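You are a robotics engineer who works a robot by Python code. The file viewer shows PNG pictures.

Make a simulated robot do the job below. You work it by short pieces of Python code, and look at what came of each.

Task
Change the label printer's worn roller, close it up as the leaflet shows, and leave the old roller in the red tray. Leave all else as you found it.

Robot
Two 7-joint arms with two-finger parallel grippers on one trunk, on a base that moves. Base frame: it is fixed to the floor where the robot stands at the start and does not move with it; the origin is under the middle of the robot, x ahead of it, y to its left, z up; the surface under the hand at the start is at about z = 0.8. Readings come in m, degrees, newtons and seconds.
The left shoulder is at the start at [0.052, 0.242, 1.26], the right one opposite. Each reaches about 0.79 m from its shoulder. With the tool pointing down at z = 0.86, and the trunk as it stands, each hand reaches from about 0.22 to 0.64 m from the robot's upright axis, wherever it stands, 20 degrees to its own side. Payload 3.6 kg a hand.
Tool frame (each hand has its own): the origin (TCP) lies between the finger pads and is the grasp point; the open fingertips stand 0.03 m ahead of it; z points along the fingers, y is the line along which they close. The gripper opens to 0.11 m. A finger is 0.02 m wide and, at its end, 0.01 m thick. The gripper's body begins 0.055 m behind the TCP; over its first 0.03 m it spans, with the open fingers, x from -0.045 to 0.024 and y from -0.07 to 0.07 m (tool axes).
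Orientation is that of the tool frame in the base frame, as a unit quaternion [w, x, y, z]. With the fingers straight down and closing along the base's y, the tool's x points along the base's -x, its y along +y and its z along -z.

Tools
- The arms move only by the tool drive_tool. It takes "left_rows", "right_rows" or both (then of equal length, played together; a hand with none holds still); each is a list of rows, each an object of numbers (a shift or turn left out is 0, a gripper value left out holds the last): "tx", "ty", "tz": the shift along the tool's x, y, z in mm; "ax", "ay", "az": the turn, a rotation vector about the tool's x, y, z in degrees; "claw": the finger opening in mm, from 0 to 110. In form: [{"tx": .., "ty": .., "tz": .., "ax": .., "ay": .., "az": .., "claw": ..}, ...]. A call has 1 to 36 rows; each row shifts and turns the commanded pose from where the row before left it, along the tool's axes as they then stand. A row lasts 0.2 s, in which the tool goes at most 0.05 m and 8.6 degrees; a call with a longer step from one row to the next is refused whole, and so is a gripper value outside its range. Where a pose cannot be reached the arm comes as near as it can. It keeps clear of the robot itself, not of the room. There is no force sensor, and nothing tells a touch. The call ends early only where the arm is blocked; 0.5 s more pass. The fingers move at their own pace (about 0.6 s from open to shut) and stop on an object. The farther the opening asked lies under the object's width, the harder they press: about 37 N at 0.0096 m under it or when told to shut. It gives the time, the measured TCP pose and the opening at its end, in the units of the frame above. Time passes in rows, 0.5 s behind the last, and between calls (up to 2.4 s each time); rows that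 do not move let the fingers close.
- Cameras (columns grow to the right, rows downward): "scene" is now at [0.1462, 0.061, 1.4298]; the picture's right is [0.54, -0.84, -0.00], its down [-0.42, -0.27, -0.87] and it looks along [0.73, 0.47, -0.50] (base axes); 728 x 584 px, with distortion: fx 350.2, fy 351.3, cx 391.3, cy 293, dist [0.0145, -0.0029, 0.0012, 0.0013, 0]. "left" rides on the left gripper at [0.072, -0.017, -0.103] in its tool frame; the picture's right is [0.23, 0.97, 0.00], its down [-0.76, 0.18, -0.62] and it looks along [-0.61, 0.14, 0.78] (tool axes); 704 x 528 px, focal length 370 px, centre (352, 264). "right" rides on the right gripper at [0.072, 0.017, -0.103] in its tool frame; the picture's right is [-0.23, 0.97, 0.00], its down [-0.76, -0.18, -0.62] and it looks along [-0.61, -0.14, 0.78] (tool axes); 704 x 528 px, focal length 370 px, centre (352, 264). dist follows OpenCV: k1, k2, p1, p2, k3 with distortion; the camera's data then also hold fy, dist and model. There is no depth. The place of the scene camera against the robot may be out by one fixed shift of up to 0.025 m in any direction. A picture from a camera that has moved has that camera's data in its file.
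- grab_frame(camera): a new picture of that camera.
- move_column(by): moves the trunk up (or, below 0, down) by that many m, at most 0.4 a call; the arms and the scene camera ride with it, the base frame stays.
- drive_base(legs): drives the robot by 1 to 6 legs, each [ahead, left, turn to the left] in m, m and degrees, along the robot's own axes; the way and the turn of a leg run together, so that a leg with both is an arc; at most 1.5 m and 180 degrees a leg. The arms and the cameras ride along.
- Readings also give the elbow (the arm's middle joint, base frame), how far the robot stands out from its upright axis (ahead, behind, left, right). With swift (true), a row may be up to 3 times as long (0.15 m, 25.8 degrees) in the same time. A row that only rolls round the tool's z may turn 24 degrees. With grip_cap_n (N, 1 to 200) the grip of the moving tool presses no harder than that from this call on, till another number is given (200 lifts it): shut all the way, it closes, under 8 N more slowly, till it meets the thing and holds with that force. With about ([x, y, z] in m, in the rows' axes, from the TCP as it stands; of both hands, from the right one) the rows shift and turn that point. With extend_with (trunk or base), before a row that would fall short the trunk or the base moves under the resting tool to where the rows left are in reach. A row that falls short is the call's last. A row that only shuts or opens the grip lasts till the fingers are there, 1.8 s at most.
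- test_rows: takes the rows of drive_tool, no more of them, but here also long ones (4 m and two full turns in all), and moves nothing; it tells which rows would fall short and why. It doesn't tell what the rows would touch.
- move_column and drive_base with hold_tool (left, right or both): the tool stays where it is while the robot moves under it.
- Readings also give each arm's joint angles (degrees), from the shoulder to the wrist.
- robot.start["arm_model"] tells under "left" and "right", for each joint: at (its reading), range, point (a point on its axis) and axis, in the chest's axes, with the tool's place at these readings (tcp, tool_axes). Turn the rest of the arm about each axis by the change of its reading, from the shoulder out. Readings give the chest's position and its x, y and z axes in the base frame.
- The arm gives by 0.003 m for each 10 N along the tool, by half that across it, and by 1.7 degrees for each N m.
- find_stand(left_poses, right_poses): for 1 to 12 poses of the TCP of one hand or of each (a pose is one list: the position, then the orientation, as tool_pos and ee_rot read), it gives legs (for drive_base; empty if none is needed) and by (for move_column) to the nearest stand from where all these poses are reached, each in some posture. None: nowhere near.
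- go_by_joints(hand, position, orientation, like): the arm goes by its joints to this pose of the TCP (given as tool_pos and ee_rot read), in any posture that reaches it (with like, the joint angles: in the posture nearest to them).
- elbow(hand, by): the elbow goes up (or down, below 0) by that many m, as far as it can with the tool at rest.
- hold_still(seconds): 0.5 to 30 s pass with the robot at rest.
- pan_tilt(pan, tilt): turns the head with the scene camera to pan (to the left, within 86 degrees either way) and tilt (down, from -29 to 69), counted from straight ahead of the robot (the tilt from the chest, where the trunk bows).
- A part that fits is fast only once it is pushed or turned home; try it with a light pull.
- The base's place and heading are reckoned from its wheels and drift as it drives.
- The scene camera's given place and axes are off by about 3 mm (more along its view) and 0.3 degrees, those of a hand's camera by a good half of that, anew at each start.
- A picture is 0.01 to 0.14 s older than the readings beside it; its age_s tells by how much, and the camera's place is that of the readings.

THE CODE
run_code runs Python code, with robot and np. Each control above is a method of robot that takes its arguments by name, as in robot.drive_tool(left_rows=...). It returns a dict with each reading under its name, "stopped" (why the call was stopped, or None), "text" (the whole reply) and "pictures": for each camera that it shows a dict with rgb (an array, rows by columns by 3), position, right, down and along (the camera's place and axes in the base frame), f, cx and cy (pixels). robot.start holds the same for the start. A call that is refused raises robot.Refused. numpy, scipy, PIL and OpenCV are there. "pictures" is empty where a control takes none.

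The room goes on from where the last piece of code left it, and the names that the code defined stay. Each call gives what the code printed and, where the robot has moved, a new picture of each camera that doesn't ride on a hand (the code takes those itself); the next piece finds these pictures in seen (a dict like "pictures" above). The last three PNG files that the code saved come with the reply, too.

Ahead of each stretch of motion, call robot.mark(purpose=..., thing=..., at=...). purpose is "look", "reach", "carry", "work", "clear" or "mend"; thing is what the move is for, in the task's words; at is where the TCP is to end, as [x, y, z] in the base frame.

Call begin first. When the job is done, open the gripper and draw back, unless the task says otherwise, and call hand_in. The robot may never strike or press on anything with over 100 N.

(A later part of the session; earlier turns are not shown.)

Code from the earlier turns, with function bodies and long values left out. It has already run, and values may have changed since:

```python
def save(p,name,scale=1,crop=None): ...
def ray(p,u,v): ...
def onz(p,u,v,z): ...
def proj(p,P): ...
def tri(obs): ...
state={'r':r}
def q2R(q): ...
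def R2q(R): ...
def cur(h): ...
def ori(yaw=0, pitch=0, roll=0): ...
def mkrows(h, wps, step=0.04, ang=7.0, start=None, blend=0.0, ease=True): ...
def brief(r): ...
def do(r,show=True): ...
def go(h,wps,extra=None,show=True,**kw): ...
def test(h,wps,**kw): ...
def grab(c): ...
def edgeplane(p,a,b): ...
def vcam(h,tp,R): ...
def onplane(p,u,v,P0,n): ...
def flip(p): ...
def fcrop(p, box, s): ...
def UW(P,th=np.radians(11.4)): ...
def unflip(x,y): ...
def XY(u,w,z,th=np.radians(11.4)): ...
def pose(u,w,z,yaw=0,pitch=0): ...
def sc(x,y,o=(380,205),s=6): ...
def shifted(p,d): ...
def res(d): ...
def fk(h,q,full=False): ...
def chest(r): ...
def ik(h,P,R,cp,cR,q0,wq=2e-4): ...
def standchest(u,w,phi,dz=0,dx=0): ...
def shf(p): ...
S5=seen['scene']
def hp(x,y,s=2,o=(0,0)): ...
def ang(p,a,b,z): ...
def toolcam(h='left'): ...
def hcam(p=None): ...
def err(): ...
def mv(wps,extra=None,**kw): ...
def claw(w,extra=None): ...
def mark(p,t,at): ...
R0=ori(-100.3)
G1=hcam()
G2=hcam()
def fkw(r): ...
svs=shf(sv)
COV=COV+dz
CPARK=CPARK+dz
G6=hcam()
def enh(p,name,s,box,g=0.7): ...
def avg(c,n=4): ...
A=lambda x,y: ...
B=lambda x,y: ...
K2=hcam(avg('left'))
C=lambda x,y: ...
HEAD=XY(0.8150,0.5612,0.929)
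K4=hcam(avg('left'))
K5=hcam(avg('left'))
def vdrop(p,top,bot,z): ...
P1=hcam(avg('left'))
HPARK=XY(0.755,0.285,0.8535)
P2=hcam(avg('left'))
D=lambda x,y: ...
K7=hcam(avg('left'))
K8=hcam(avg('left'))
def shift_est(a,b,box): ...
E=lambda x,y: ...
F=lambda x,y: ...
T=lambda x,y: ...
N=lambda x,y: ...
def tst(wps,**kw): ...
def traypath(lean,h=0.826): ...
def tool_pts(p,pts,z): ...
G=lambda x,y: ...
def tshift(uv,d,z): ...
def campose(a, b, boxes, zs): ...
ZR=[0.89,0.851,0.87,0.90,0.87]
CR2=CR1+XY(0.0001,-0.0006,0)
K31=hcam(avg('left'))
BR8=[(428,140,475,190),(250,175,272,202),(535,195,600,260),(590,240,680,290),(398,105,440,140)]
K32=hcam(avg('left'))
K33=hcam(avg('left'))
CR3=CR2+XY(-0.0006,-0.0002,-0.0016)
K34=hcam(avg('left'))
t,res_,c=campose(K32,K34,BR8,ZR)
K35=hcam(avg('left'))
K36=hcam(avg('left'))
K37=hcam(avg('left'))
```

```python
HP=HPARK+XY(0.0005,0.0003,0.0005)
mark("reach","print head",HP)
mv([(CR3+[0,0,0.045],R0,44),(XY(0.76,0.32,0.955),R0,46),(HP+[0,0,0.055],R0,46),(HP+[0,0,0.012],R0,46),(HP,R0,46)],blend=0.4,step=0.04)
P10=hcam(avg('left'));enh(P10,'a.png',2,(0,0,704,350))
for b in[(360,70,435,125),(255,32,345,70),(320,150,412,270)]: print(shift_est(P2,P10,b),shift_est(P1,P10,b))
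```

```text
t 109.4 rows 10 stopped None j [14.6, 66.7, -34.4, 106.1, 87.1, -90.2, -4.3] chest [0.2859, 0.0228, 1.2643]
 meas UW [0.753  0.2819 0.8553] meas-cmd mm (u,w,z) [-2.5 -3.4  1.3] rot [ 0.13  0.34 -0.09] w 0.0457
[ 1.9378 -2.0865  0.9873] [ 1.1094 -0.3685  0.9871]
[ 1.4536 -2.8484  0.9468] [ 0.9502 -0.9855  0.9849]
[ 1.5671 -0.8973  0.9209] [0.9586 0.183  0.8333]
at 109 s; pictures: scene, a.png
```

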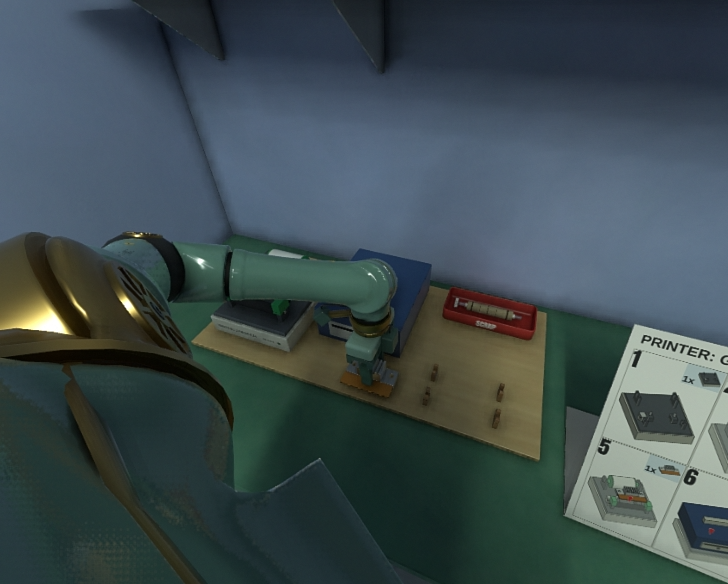

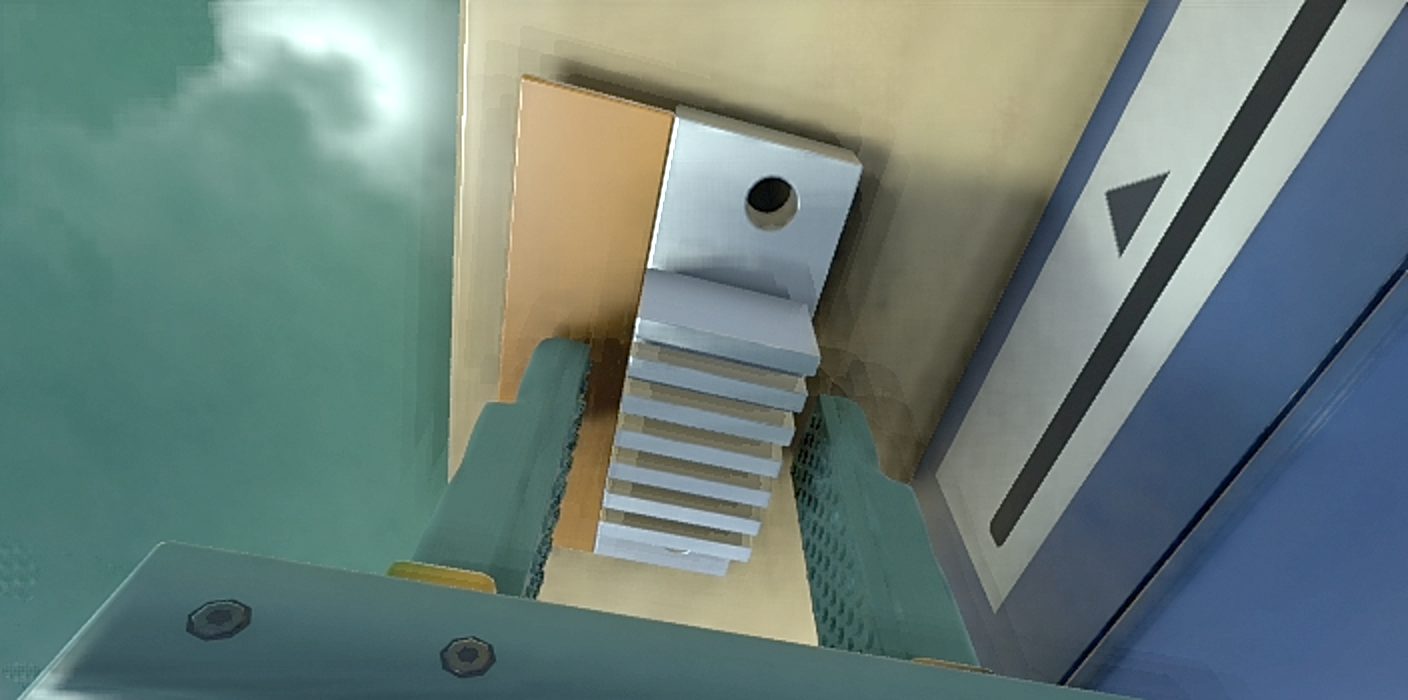

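```python
claw(0)
assert 0.029<state['r']['left_width']<0.033
mark("carry","print head",HEAD)
HD1=HEAD+XY(0.0012,0,0)
mv([(HP+[0,0,0.06],R0),(XY(0.765,0.36,0.975),R0),(XY(0.805,0.53,0.99),R0),(HD1+[0,0,0.048],R0),(HD1+[0,0,0.021],R0)],blend=0.4,step=0.035)
K38=hcam(avg('left'));print(UW(K38['tp']),UW(fkw(state['r'])[0]));enh(K38,'a.png',2,(0,0,704,350))
BH=[(350,14,425,42),(235,4,275,30),(525,40,620,100),(600,50,690,120),(205,225,235,255),(440,250,545,325)];ZH=[0.885,0.908,0.89,0.905,0.85,0.91]
for b in BH: print(b,shift_est(K5,K38,b))
print(campose(K5,K38,BH,ZH))
for b in[(362,80,410,125),(256,36,335,70),(322,160,408,265)]: print('head',shift_est(K5,K38,b))
```

```text
t 109.9 stopped None
 meas UW [0.7536 0.2832 0.8563] meas-cmd mm (u,w,z) [-1.9 -2.1  2.3] rot [ 0.13  0.34 -0.09] w 0.0312
t 112.9 rows 13 stopped None j [18.7, 99.3, -52.6, 76.7, 128.6, -65.4, -67.4] chest [0.2861, 0.023, 1.2643]
 meas UW [0.8155 0.5602 0.9516] meas-cmd mm (u,w,z) [-0.7 -1.   1.6] rot [ 0.13  0.34 -0.09] w 0.0312
[0.8169 0.5605 0.9491] [0.8149 0.5597 0.9499]
(350, 14, 425, 42) [-0.7058 -0.7135  0.9794]
(235, 4, 275, 30) [ 0.3436 -1.4272  0.952 ]
(525, 40, 620, 100) [-2.2523 -1.5126  0.943 ]
(600, 50, 690, 120) [-1.929  -1.4959  0.9557]
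(205, 225, 235, 255) [ 0.1147 -0.1284  0.9818]
(440, 250, 545, 325) [ 0.1952 -1.3841  0.9863]
(array([ 0.2 , -0.17,  1.02]), np.float64(1.0), np.float64(0.94))
head [-0.0371  0.362   0.9717]
head [-0.0698  0.1119  0.9035]
head [-1.5315  0.0003  0.9733]
at 113 s; pictures: scene, a.png
```

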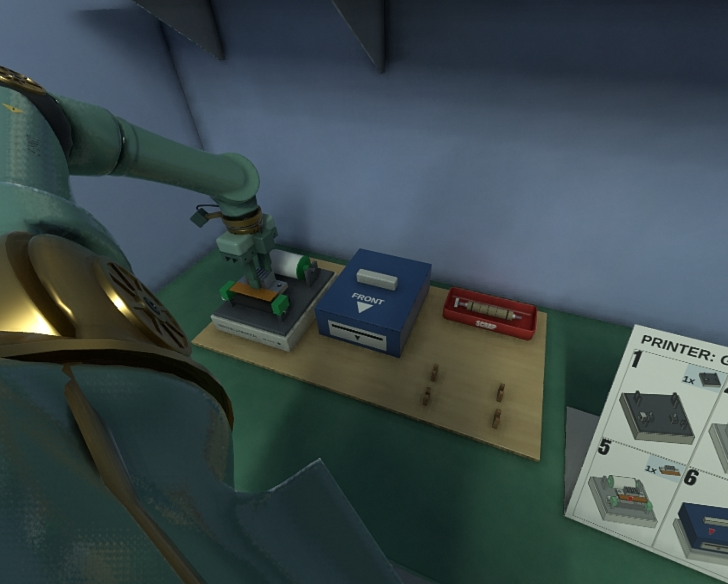

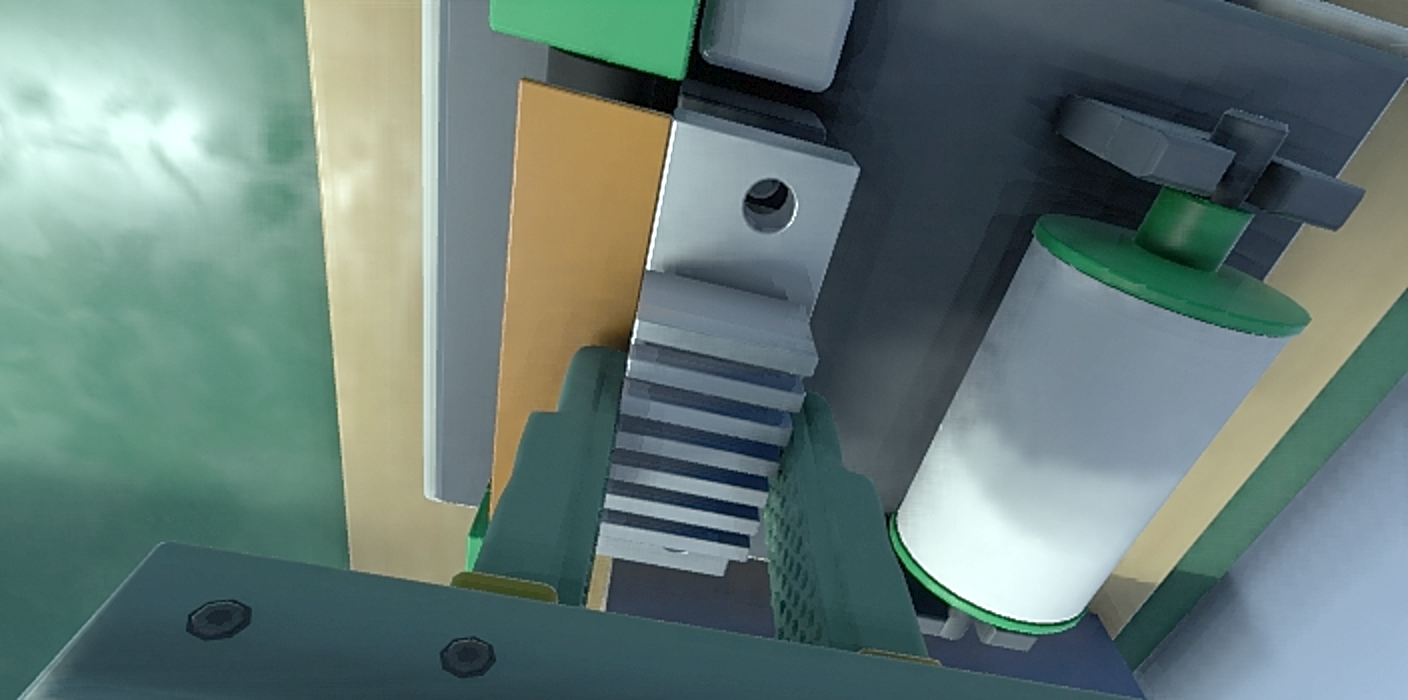

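```python
HD2=HD1+XY(-0.0002,0.0002,0.0)
mark("work","print head",HD2)
mv([(HD2+[0,0,0.001],R0)],step=0.004)
K39=hcam(avg('left'))
BH4=[(352,14,436,52),(226,4,262,30),(545,52,640,115),(630,62,690,125),(196,240,222,272),(450,255,560,335)]
t,res_,c=campose(K4,K39,BH4,ZH);print('vs old seat',t,res_,c,UW(fkw(state['r'])[0]))
assert t[2]<3 and c>0.8
mv([(HD2-[0,0,0.008],R0)],step=0.002)
K40=hcam(avg('left'));print('pressed vs old seat',campose(K4,K40,BH4,ZH),'vs free',campose(K39,K40,BH4,ZH),UW(fkw(state['r'])[0]))
for b in[(362,80,410,125),(256,36,335,70)]: print('head',shift_est(K4,K40,b))
enh(K40,'a.png',2,(0,0,704,350))
```

```text
t 114.6 rows 7 stopped None j [18.3, 96.6, -52.8, 74.7, 126.8, -64.2, -67.8] chest [0.2847, 0.0233, 1.2655]
 meas UW [0.8154 0.5611 0.9304] meas-cmd mm (u,w,z) [-0.6 -0.3  0.4] rot [ 0.3   0.2  -0.09] w 0.0312
vs old seat [ 0.61 -0.12  0.92] 1.11 0.93 [0.8143 0.5606 0.9324]
t 115.9 rows 6 stopped None j [18.3, 96.1, -52.7, 74.1, 126.8, -64.4, -68.1] chest [0.2839, 0.0224, 1.2654]
 meas UW [0.8158 0.5591 0.9297] meas-cmd mm (u,w,z) [-0.2 -2.3  8.7] rot [ 0.3   0.2  -0.09] w 0.0312
pressed vs old seat (array([ 0.08,  0.21, -0.04]), np.float64(0.73), np.float64(0.92)) vs free (array([-0.53,  0.38, -0.95]), np.float64(0.29), np.float64(0.93)) [0.8145 0.5603 0.931 ]
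head [-0.0649  0.3457  0.9561]
head [-0.3734  0.3619  0.915 ]
at 116 s; pictures: scene, a.png
```

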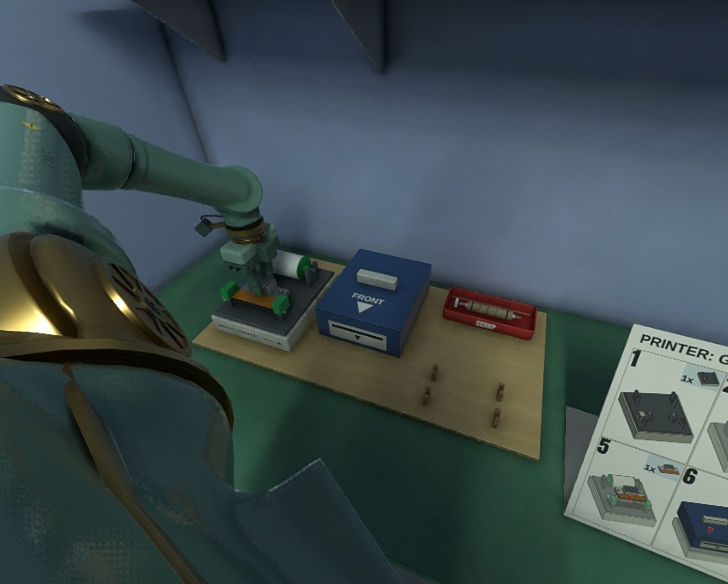

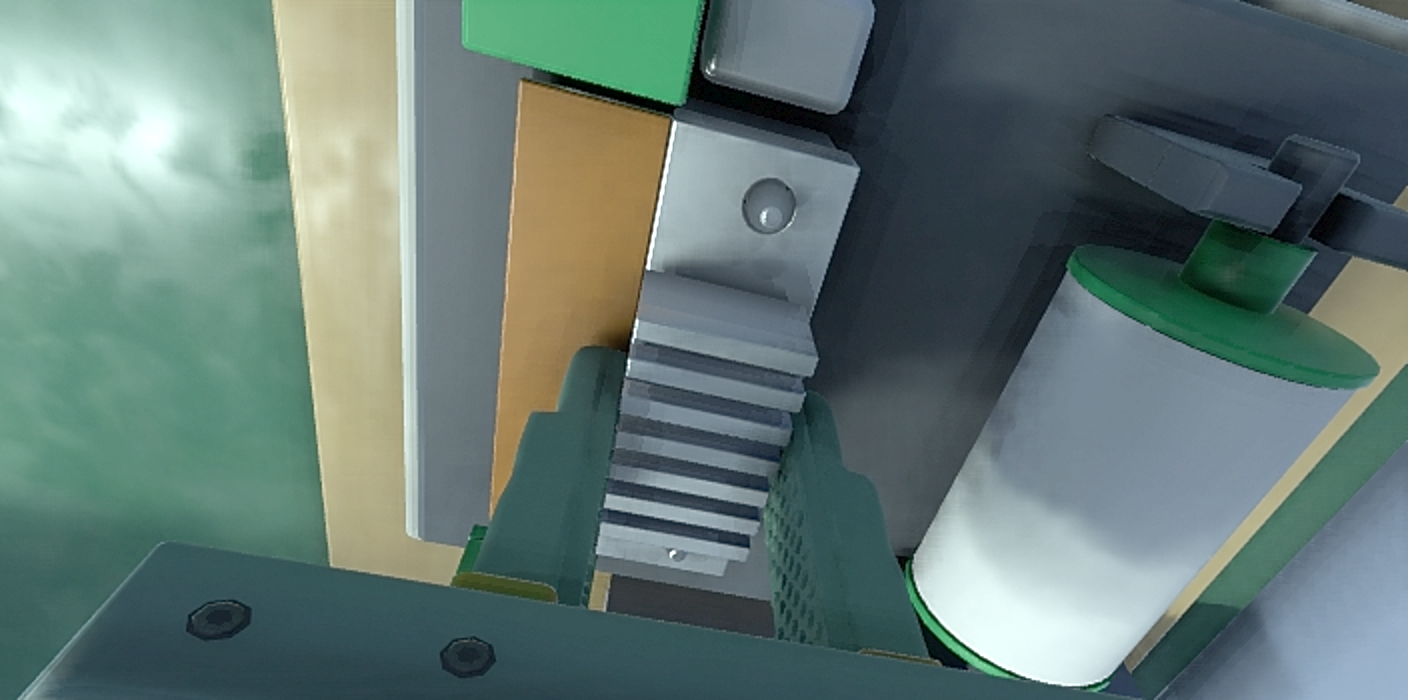

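```python
HD3=HD2+XY(-0.0003,0.0002,0.0021)
mark("work","print head",HD3)
mv([(HD3,R0)],step=0.003)
K41=hcam(avg('left'));print('pulled vs pressed',campose(K40,K41,BH4,ZH),'vs free at +1mm',campose(K39,K41,BH4,ZH),UW(fkw(state['r'])[0]))
for b in[(362,80,410,125),(256,36,335,70)]: print('head',shift_est(K40,K41,b))
```

```text
t 117.0 rows 5 stopped None j [18.2, 96.7, -53.0, 74.9, 126.9, -63.9, -67.9] chest [0.2843, 0.023, 1.2648]
 meas UW [0.8158 0.5591 0.9298] meas-cmd mm (u,w,z) [ 0.1 -2.5 -1.3] rot [ 0.3   0.2  -0.09] w 0.0312
pulled vs pressed (array([ 0.  ,  0.  , -0.02]), np.float64(0.1), np.float64(0.99)) vs free at +1mm (array([-0.55,  0.39, -0.94]), np.float64(0.33), np.float64(0.94)) [0.8128 0.5597 0.9305]
head [-0.0118  0.0058  0.9967]
head [-0.0684  0.0275  0.9953]
at 117 s; pictures: scene
```

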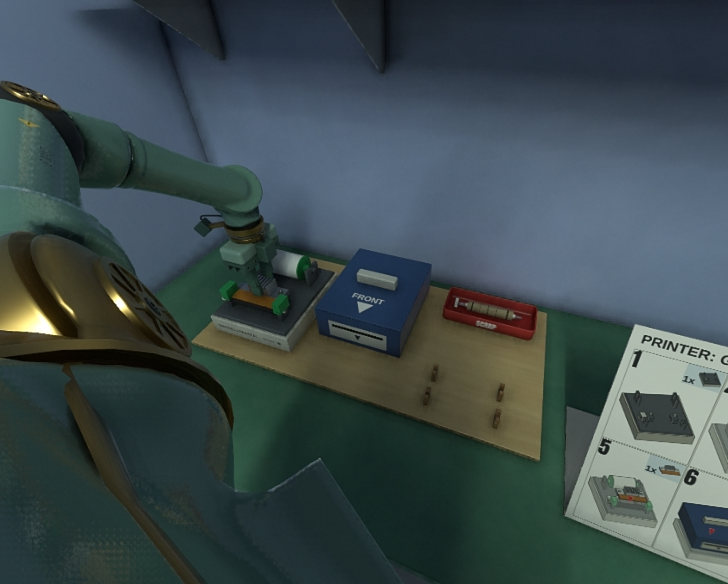

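```python
mark("clear","print head",HEAD+[0,0,0.03])
claw(46)
K42=hcam(avg('left'));print('spring-back',campose(K41,K42,BH4[:4],ZH[:4]))
mv([(XY(0.814,0.5617,0.959),R0,50)],step=0.02)
K43=hcam(avg('left'));enh(K43,'a.png',4,(190,0,460,330))
for n,b in dict(motor=(355,12,432,48),clipL=(252,2,300,28),head=(365,65,428,105),lip=(275,26,330,60),clipR=(266,262,308,294),headR=(330,238,372,258)).items(): print(n,shift_est(K2,K43,b))
```

```text
t 117.6 stopped None
 meas UW [0.8155 0.5585 0.9318] meas-cmd mm (u,w,z) [-0.2 -3.1  0.7] rot [ 0.3   0.2  -0.09] w 0.0462
spring-back (array([ 0.96, -1.25,  0.6 ]), np.float64(2.31), np.float64(0.7))
t 118.5 rows 2 stopped None j [18.8, 100.6, -52.7, 77.6, 129.4, -65.7, -67.2] chest [0.2862, 0.0234, 1.2652]
 meas UW [0.8155 0.5596 0.9597] meas-cmd mm (u,w,z) [ 1.5 -2.1  0.7] rot [ 0.3   0.2  -0.09] w 0.0501
motor [-4.1497 -0.7987  0.9841]
clipL [-6.6277 -2.      0.8752]
head [-4.0559 -0.8221  0.9828]
lip [-4.4511 -1.1482  0.9093]
clipR [-2.8057  0.4188  0.7015]
headR [-3.0846  0.2232  0.9191]
at 118 s; pictures: scene, a.png
```

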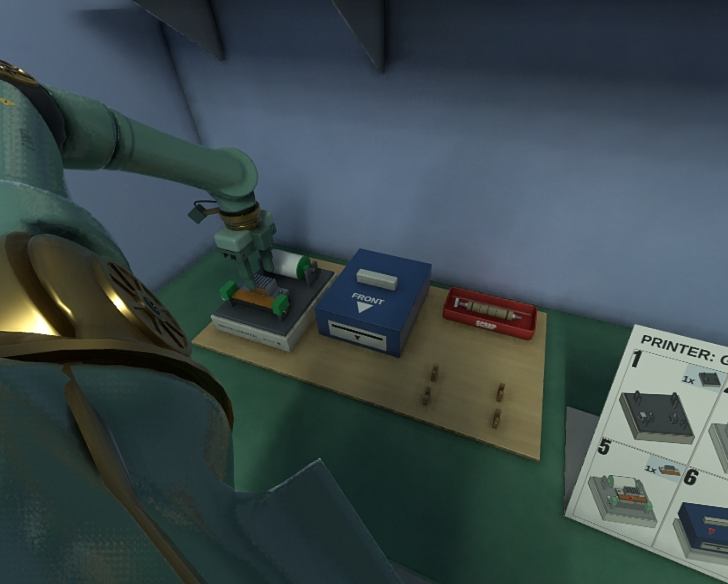

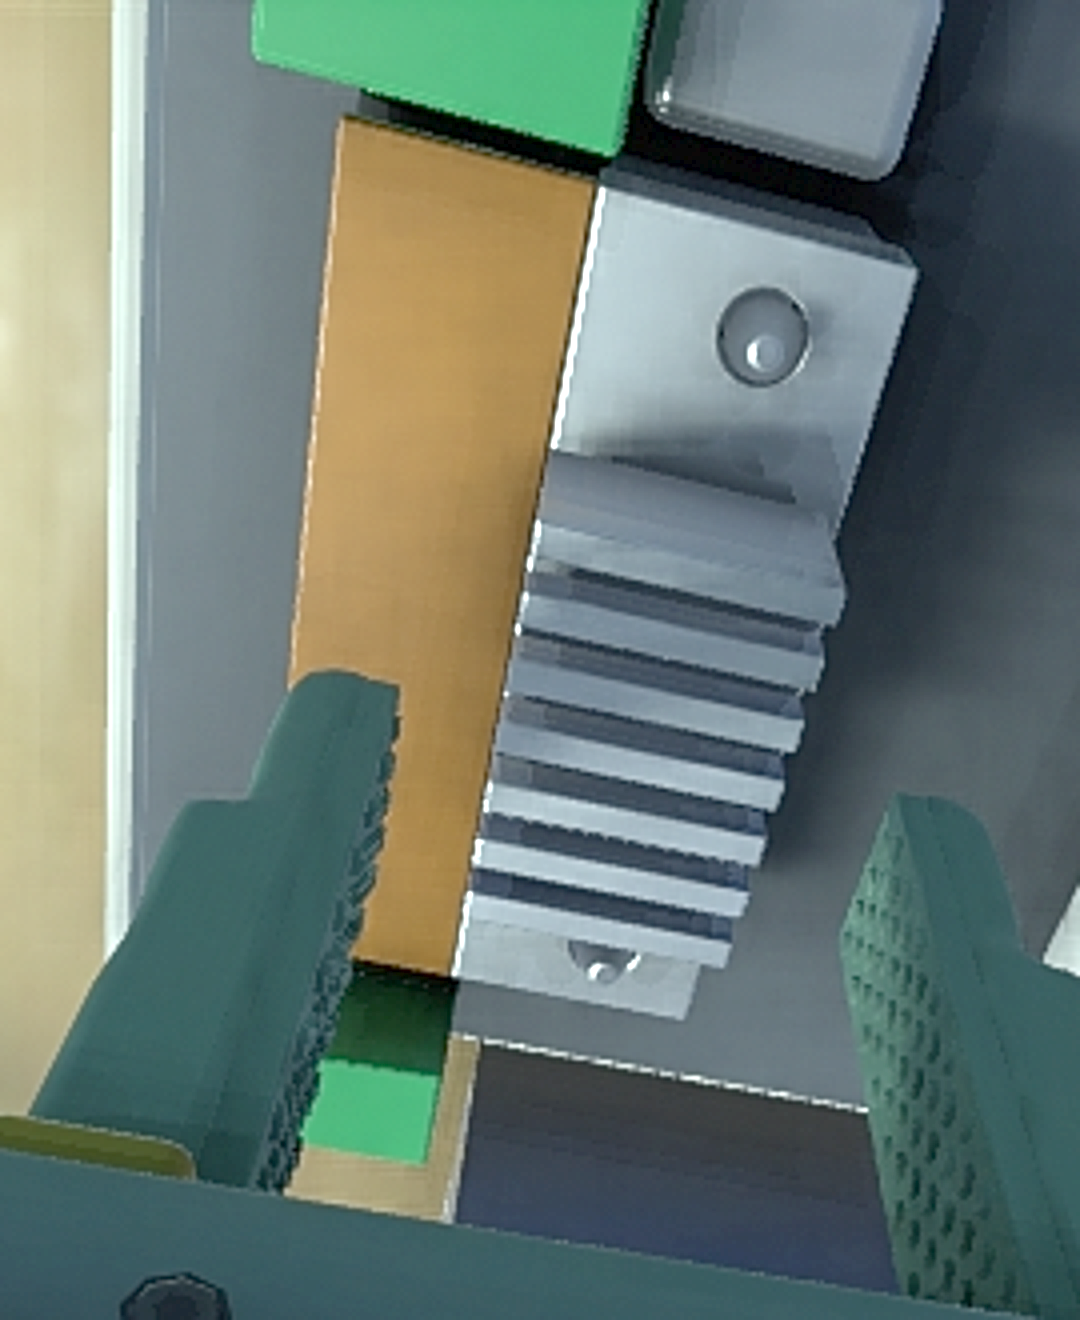

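```python
CP=CPARK+XY(0.0003,0.0008,0.0012)
mark("reach","printer cover",CP)
mv([(XY(0.82,0.55,0.985),R0,45),(XY(0.915,0.37,0.985),R0,45),(CP+[0,0,0.04],R0,45),(CP+[0,0,0.012],R0,45),(CP,R0,45)],blend=0.4,step=0.04)
G7=hcam(avg('left'));enh(G7,'a.png',1.5,(0,0,704,360))
BC=[(100,105,195,200),(200,62,252,160),(338,70,418,125)]
for b in BC: print(shift_est(G1,G7,b),shift_est(G6,G7,b))
```

```text
t 120.8 rows 9 stopped None j [44.4, 56.6, -33.3, 64.7, 97.4, -107.9, -30.3] chest [0.2861, 0.0234, 1.2652]
 meas UW [0.9236 0.3394 0.9257] meas-cmd mm (u,w,z) [-1.7 -3.4 -0.8] rot [-0.11  0.23 -0.09] w 0.0451
[ 0.4636 -2.0184  0.9775] [ 1.0906 -2.2531  0.9944]
[ 1.4658 -2.2269  0.9483] [ 1.3352 -2.2862  0.9708]
[ 3.3617 -2.4875  0.9603] [ 1.5143 -2.4262  0.9862]
at 121 s; pictures: scene, a.png
```

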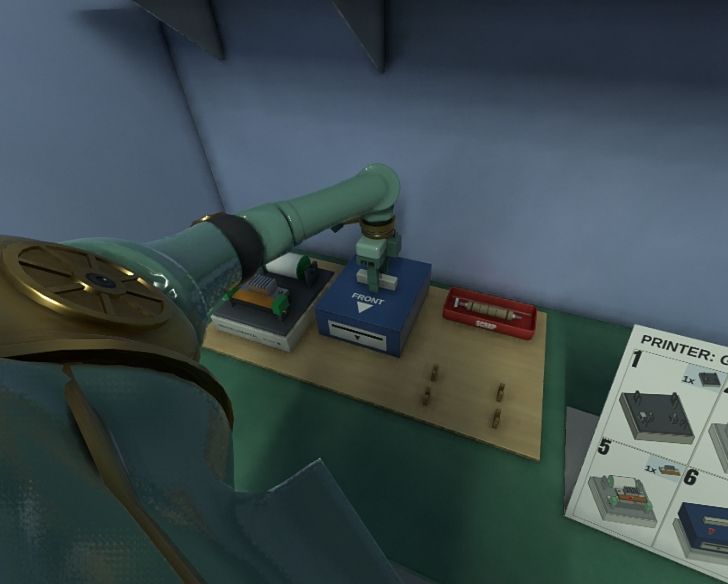

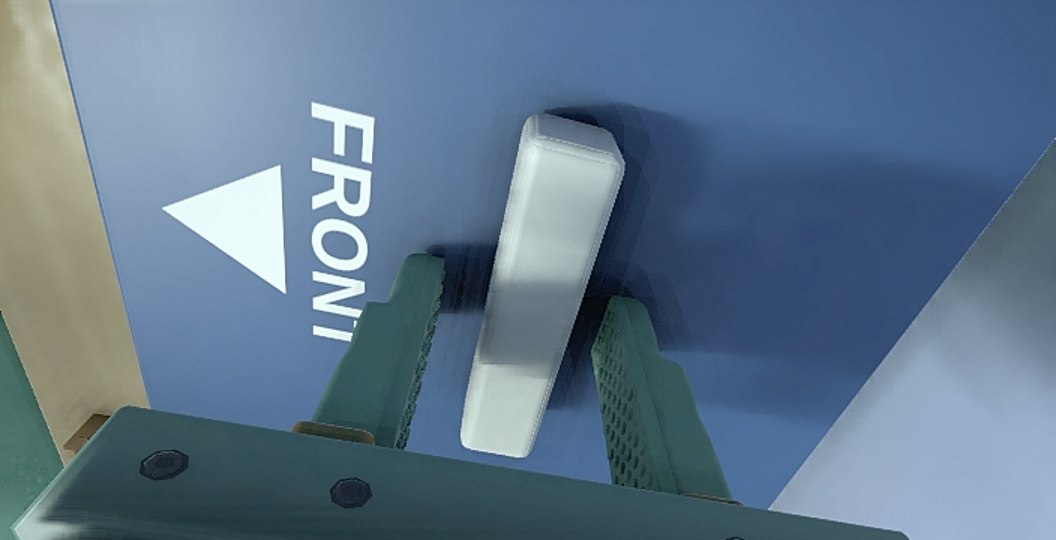

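```python
claw(0)
assert 0.020<state['r']['left_width']<0.024
G8=hcam(avg('left'))
dd=[tshift(((b[0]+b[2])/2,(b[1]+b[3])/2),shift_est(G1,G8,b)[:2],z) for b,z in zip(BC,(0.039,0.039,0.015))];print(np.array(dd))
off=R0.apply(np.mean(dd,0));print('in-hand offset',UW(off))
CV1=COV-off+XY(0.0008,0.0002,0)
mark("carry","printer cover",CV1)
mv([(CP+[0,0,0.05],R0),(XY(0.895,0.345,1.035),R0),(XY(0.858,0.385,1.065),R0),(CV1+[0,0,0.09],R0)],blend=0.5,step=0.035)
G9=hcam(avg('left'));print(UW(G9['tp']),UW(fkw(state['r'])[0]),'old',UW(G2['tp']),[0.8529,0.5607,1.0628])
sv2=avg('scene');enh(sv2,'a.png',5,(170,170,370,370));enh(svs,'b.png',5,(170,170,370,370));enh(G9,'c.png',1.5,(0,0,704,360))
for n,b in dict(coverF=(190,258,262,298),coverTop=(220,230,262,254),coverBR=(315,203,336,222),baseFR=(275,330,300,355),baseFL=(207,310,225,332),baseBR=(325,266,343,290)).items(): print(n,shift_est(svs,sv2,b))
```

```text
t 121.3 stopped None
 meas UW [0.924  0.3397 0.9252] meas-cmd mm (u,w,z) [-1.3 -3.1 -1.3] rot [-0.11  0.23 -0.25] w 0.0216
[[ 0.0006 -0.0007  0.    ]
 [ 0.0007 -0.0003  0.    ]
 [ 0.0008  0.0002  0.    ]]
in-hand offset [-0.0003  0.0007  0.    ]
t 124.2 rows 12 stopped None j [33.5, 97.5, -40.8, 69.6, 130.4, -97.6, -55.8] chest [0.2865, 0.0236, 1.2652]
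 meas UW [0.8572 0.5596 1.0629] meas-cmd mm (u,w,z) [ 2.1 -0.9  0.1] rot [-0.11  0.23 -0.09] w 0.0216
[0.8566 0.5605 1.0614] [0.8554 0.5604 1.0641] old [0.8548 0.5615 1.0628] [0.8529, 0.5607, 1.0628]
coverF [-0.0801 -0.7868  0.9623]
coverTop [ 0.5579 -0.3626  0.9339]
coverBR [ 0.5178 -0.0127  0.9821]
baseFR [0.4896 0.3491 0.9488]
baseFL [0.8327 0.6828 0.9613]
baseBR [-0.1412  0.7269  0.9824]
at 124 s; pictures: scene, a.png, b.png, c.png
```

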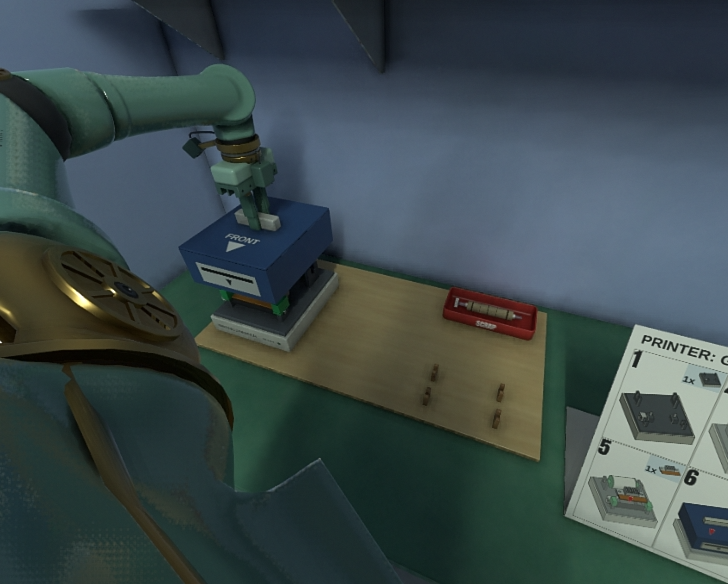

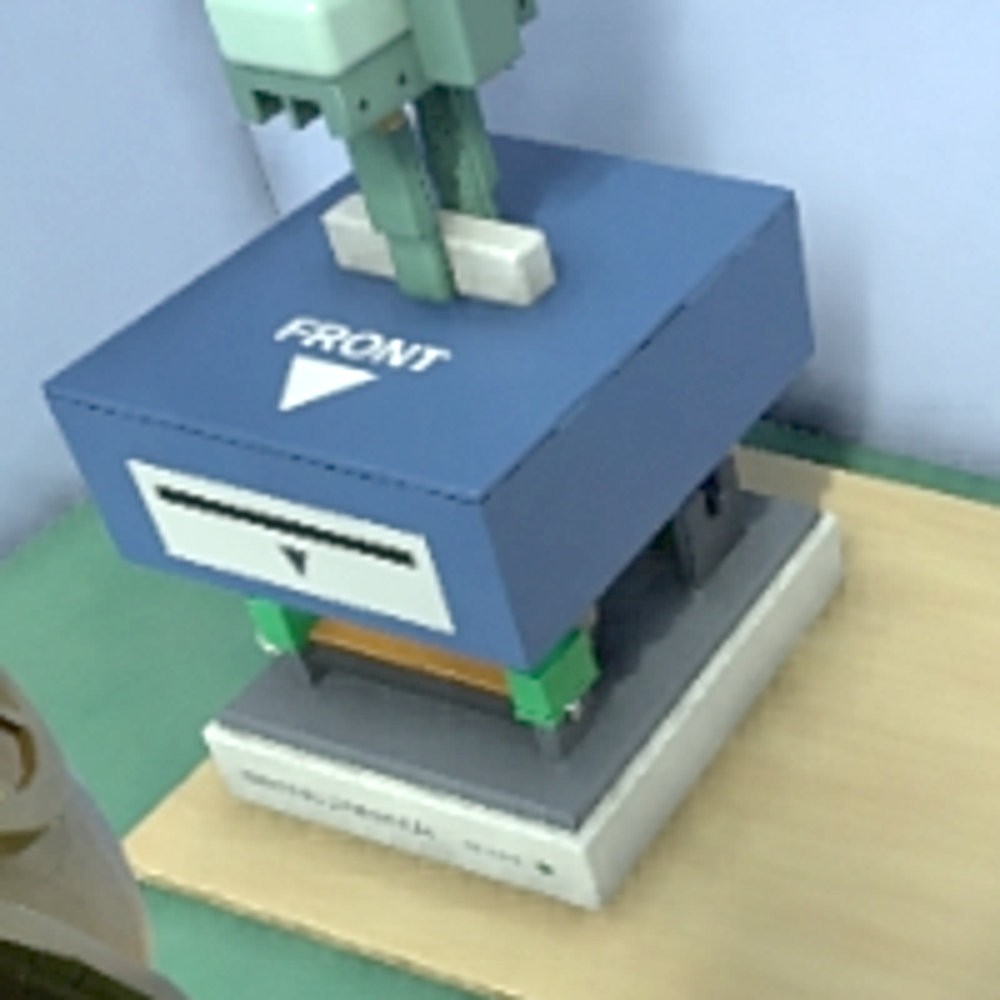

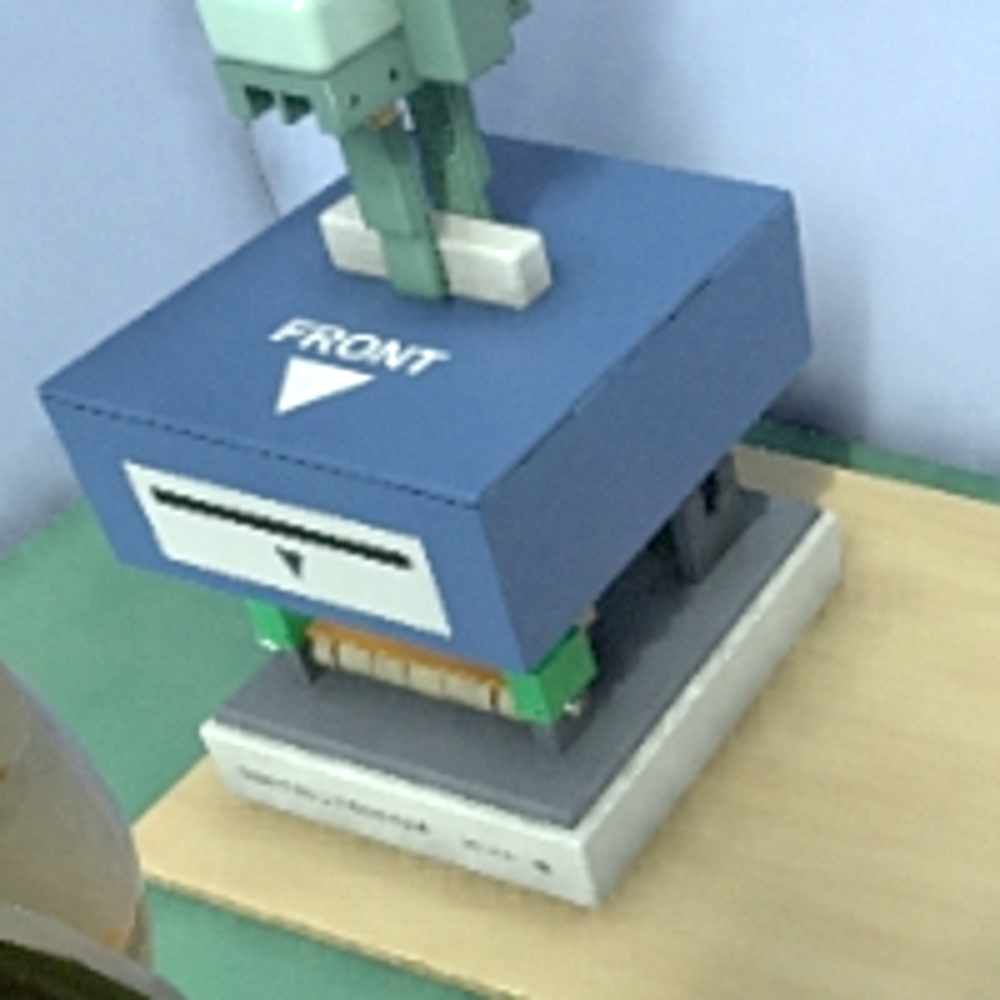

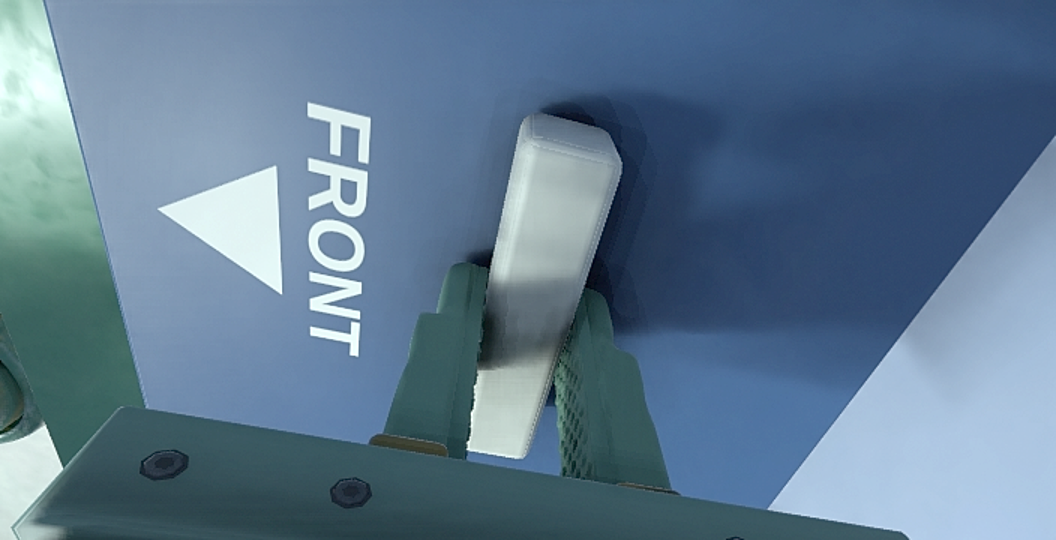

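```python
BC2=BC+[(600,130,690,215)]
t=campose(G1,G9,BC,[0.932,0.932,0.957]);print('hand vs cover, change',t)
CV2=CV1+XY(-0.0016,0,0)+[0,0,float(np.clip(t[0][2],-2.5,0))/1000]*np.array(1)*0
CV2=CV1+XY(-0.0016,0,0)
mark("carry","printer cover",CV2)
mv([(CV2+[0,0,0.07],R0),(CV2+[0,0,0.010],R0)],step=0.014)
G10=hcam(avg('left'));print(UW(G10['tp']),UW(fkw(state['r'])[0]),campose(G9,G10,BC,[1.024,1.024,1.049]))
enh(avg('scene'),'a.png',6,(185,205,355,365))
```

```text
hand vs cover, change (array([ 0.04, -1.15, -1.38]), np.float64(0.07), np.float64(0.97))
t 126.0 rows 7 stopped None j [30.1, 92.6, -47.9, 67.4, 125.7, -83.4, -62.3] chest [0.2865, 0.0236, 1.2652]
 meas UW [0.8533 0.5591 0.9822] meas-cmd mm (u,w,z) [-0.2 -1.4 -0.6] rot [-0.11  0.23 -0.09] w 0.0216
[0.8554 0.5601 0.9816] [0.8531 0.5591 0.9825] (array([ 0.01, -0.01, -0.01]), np.float64(0.04), np.float64(1.0))
at 126 s; pictures: scene, a.png
```

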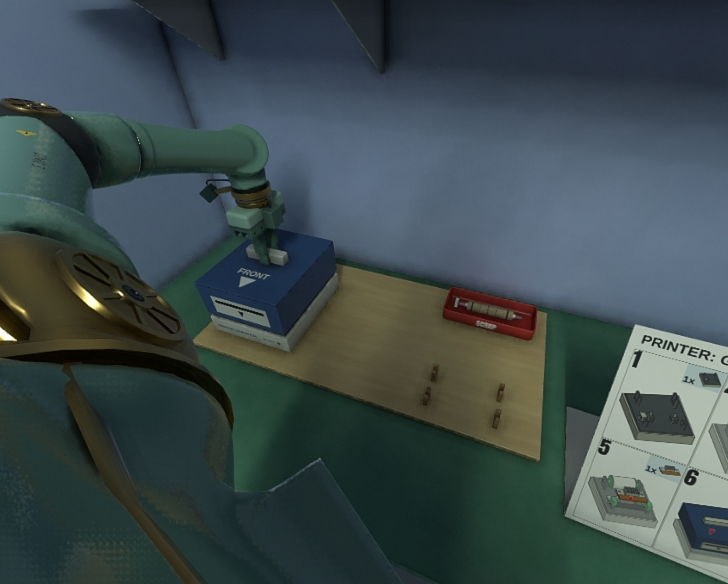

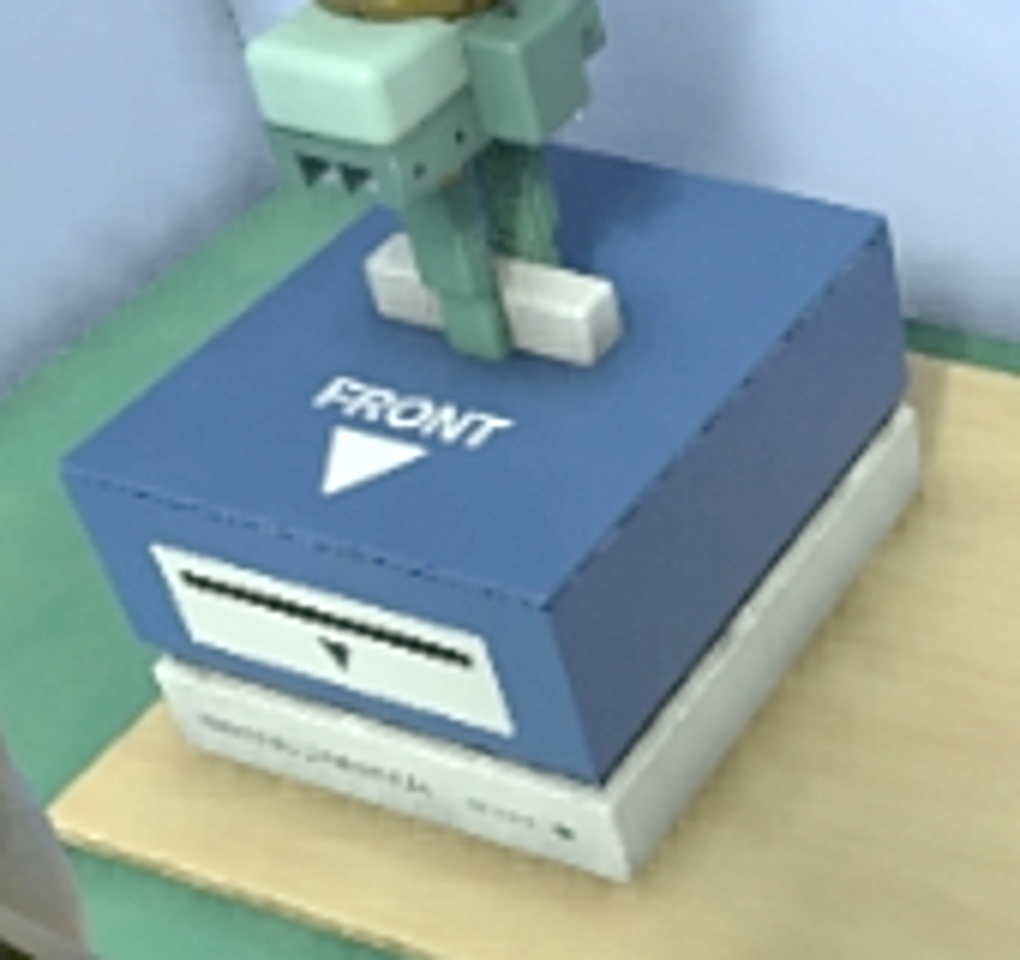

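```python
mark("carry","printer cover",CV2-[0,0,0.002])
mv([(CV2-[0,0,0.002],R0)],step=0.003)
G11=hcam(avg('left'));f=fkw(state['r'])[0];print(UW(G11['tp']),UW(f))
assert f[2]<0.974
mark("work","printer cover",CV2-[0,0,0.007])
mv([(CV2-[0,0,0.007],R0)],step=0.002)
G12=hcam(avg('left'));print(UW(G12['tp']),UW(fkw(state['r'])[0]),campose(G9,G12,BC,[1.024,1.024,1.049]))
sv3=avg('scene');enh(sv3,'a.png',6,(185,205,355,365));enh(S5,'b.png',6,(185,205,355,365))
for n,b in dict(coverF=(208,296,275,335),coverTop=(236,270,274,294),coverBR=(318,238,340,262),coverFL=(194,278,212,300),baseFR=(277,340,300,356),matFL=(192,330,215,352)).items(): print(n,shift_est(S5,sv3,b))
```

```text
t 127.5 rows 6 stopped None j [29.5, 91.7, -48.5, 66.9, 124.9, -81.5, -63.1] chest [0.2863, 0.0236, 1.2652]
 meas UW [0.8537 0.5586 0.9709] meas-cmd mm (u,w,z) [ 0.2 -1.9  0.1] rot [-0.09  0.07 -0.09] w 0.0216
[0.8546 0.5594 0.9687] [0.8528 0.5587 0.9712]
t 128.4 rows 4 stopped None j [29.6, 91.5, -48.4, 66.4, 124.9, -81.6, -63.3] chest [0.2857, 0.0232, 1.2653]
 meas UW [0.8537 0.5596 0.9705] meas-cmd mm (u,w,z) [ 0.2 -0.9  4.7] rot [-0.09  0.07 -0.09] w 0.0216
[0.8553 0.5603 0.9694] [0.8535 0.5595 0.9718] (array([ 0.02, -0.02, -0.08]), np.float64(0.19), np.float64(0.99))
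coverF [1.1684 0.8038 0.9619]
coverTop [0.0465 0.664  0.9434]
coverBR [0.1449 0.5828 0.9856]
coverFL [-0.0372  0.6155  0.8882]
baseFR [0.2735 0.1418 0.9628]
matFL [-1.0056  0.4035  0.8553]
at 128 s; pictures: scene, a.png, b.png
```

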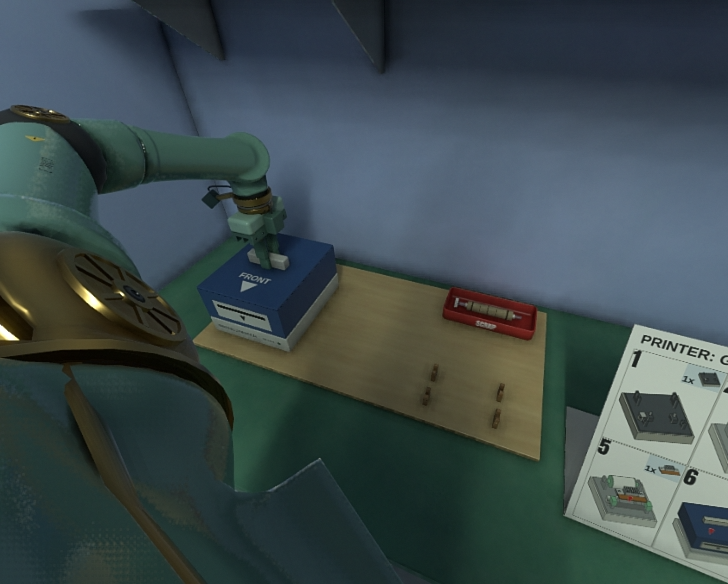

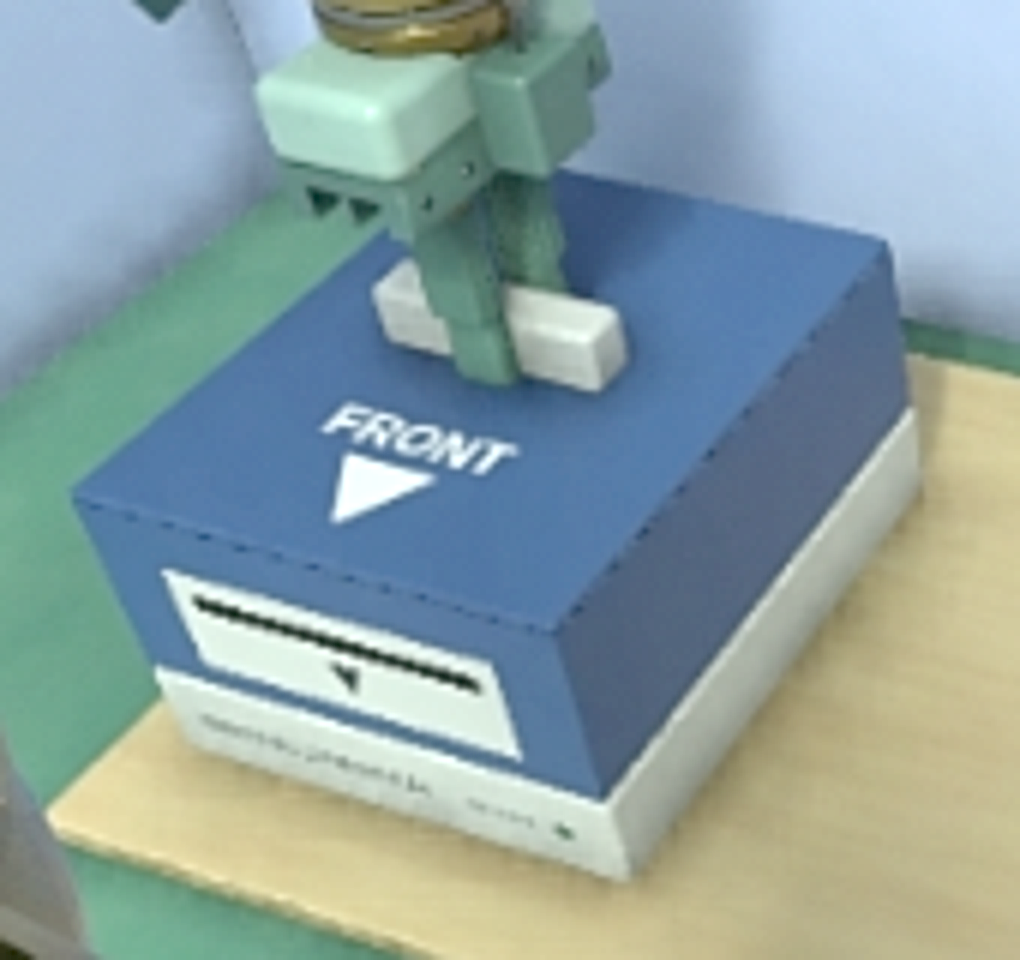

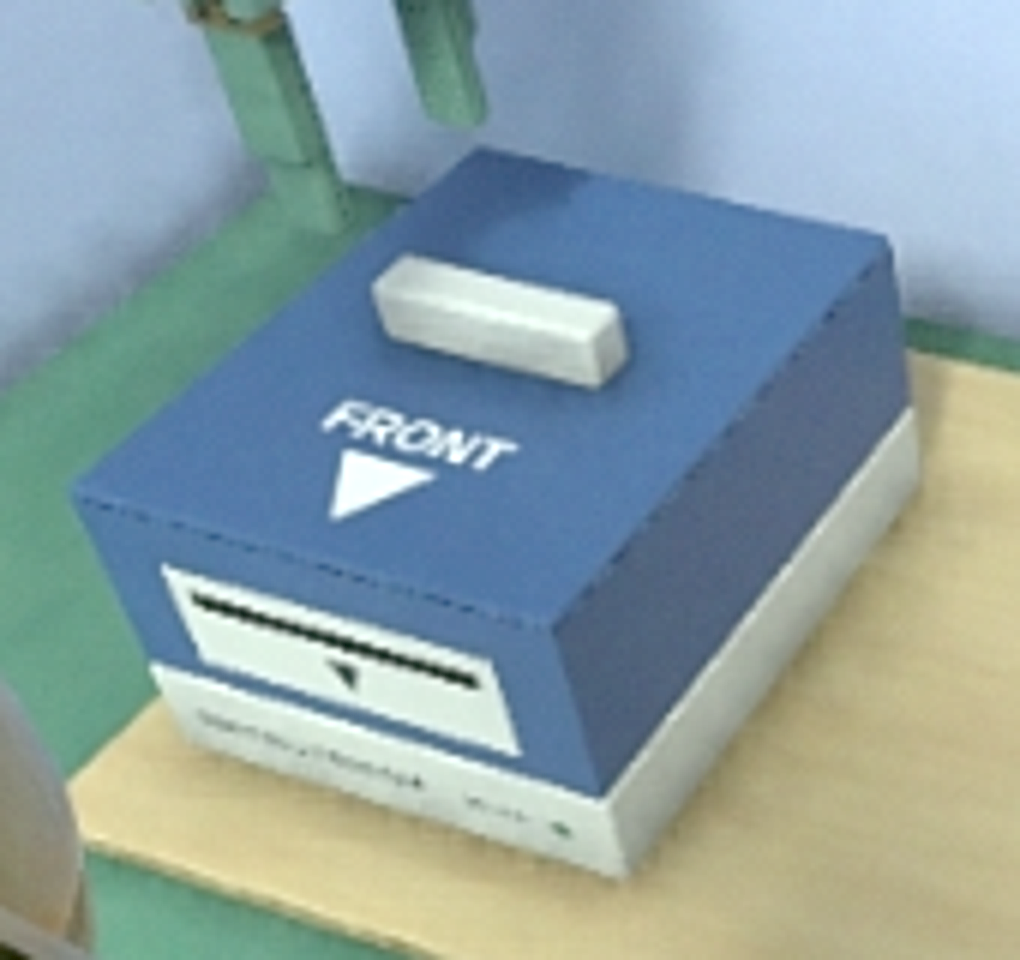

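```python
END=XY(0.68,0.52,1.07)
mark("clear","printer cover",END)
mv([(CV2-[0,0,0.0025],R0)]);claw(50)
mv([(CV2+[0,0,0.05],R0,60),(XY(0.80,0.55,1.06),R0,110),(END,R0,110)],blend=0.5)
sv4=avg('scene');enh(sv4,'a.png',6,(185,205,355,365));enh(sv4,'b.png',7,(400,275,560,440))
for n,b in dict(coverTop=(236,270,274,294),handle=(244,244,292,272),coverBR=(318,238,340,262),seam=(275,325,300,345),baseFR=(277,340,300,356),tray=(470,312,540,340),post=(490,380,508,402),leaflet=(600,430,680,520)).items(): print(n,shift_est(S5,sv4,b))
```

```text
t 128.9 rows 1 stopped None j [29.5, 91.8, -48.5, 66.9, 125.0, -81.4, -63.1] chest [0.2865, 0.0236, 1.2651]
 meas UW [0.8536 0.5594 0.9706] meas-cmd mm (u,w,z) [ 0.1 -1.1  0.3] rot [-0.09  0.07 -0.09] w 0.0216
t 129.4 stopped None
 meas UW [0.8539 0.559  0.9707] meas-cmd mm (u,w,z) [ 0.4 -1.5  0.4] rot [-0.09  0.07 -0.09] w 0.0495
t 131.5 rows 8 stopped None j [41.7, 132.5, -71.2, 118.1, 129.2, -63.8, -58.0] chest [0.2859, 0.0229, 1.2614]
 meas UW [0.6802 0.5184 1.0705] meas-cmd mm (u,w,z) [ 0.2 -1.6  0.5] rot [ 0.    0.   -0.09] w 0.1099
coverTop [-0.8055 -0.1903  0.9029]
handle [ 0.3367 -0.2387  0.9426]
coverBR [-0.9367 -0.503   0.9802]
seam [-0.6131 -0.2329  0.9661]
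baseFR [ 0.0933 -0.2775  0.9759]
tray [0.2208 1.2365 0.8669]
post [-0.065  -0.4911  0.9731]
leaflet [ 0.3732 -0.4239  0.965 ]
at 131 s; pictures: scene, a.png, b.png
```

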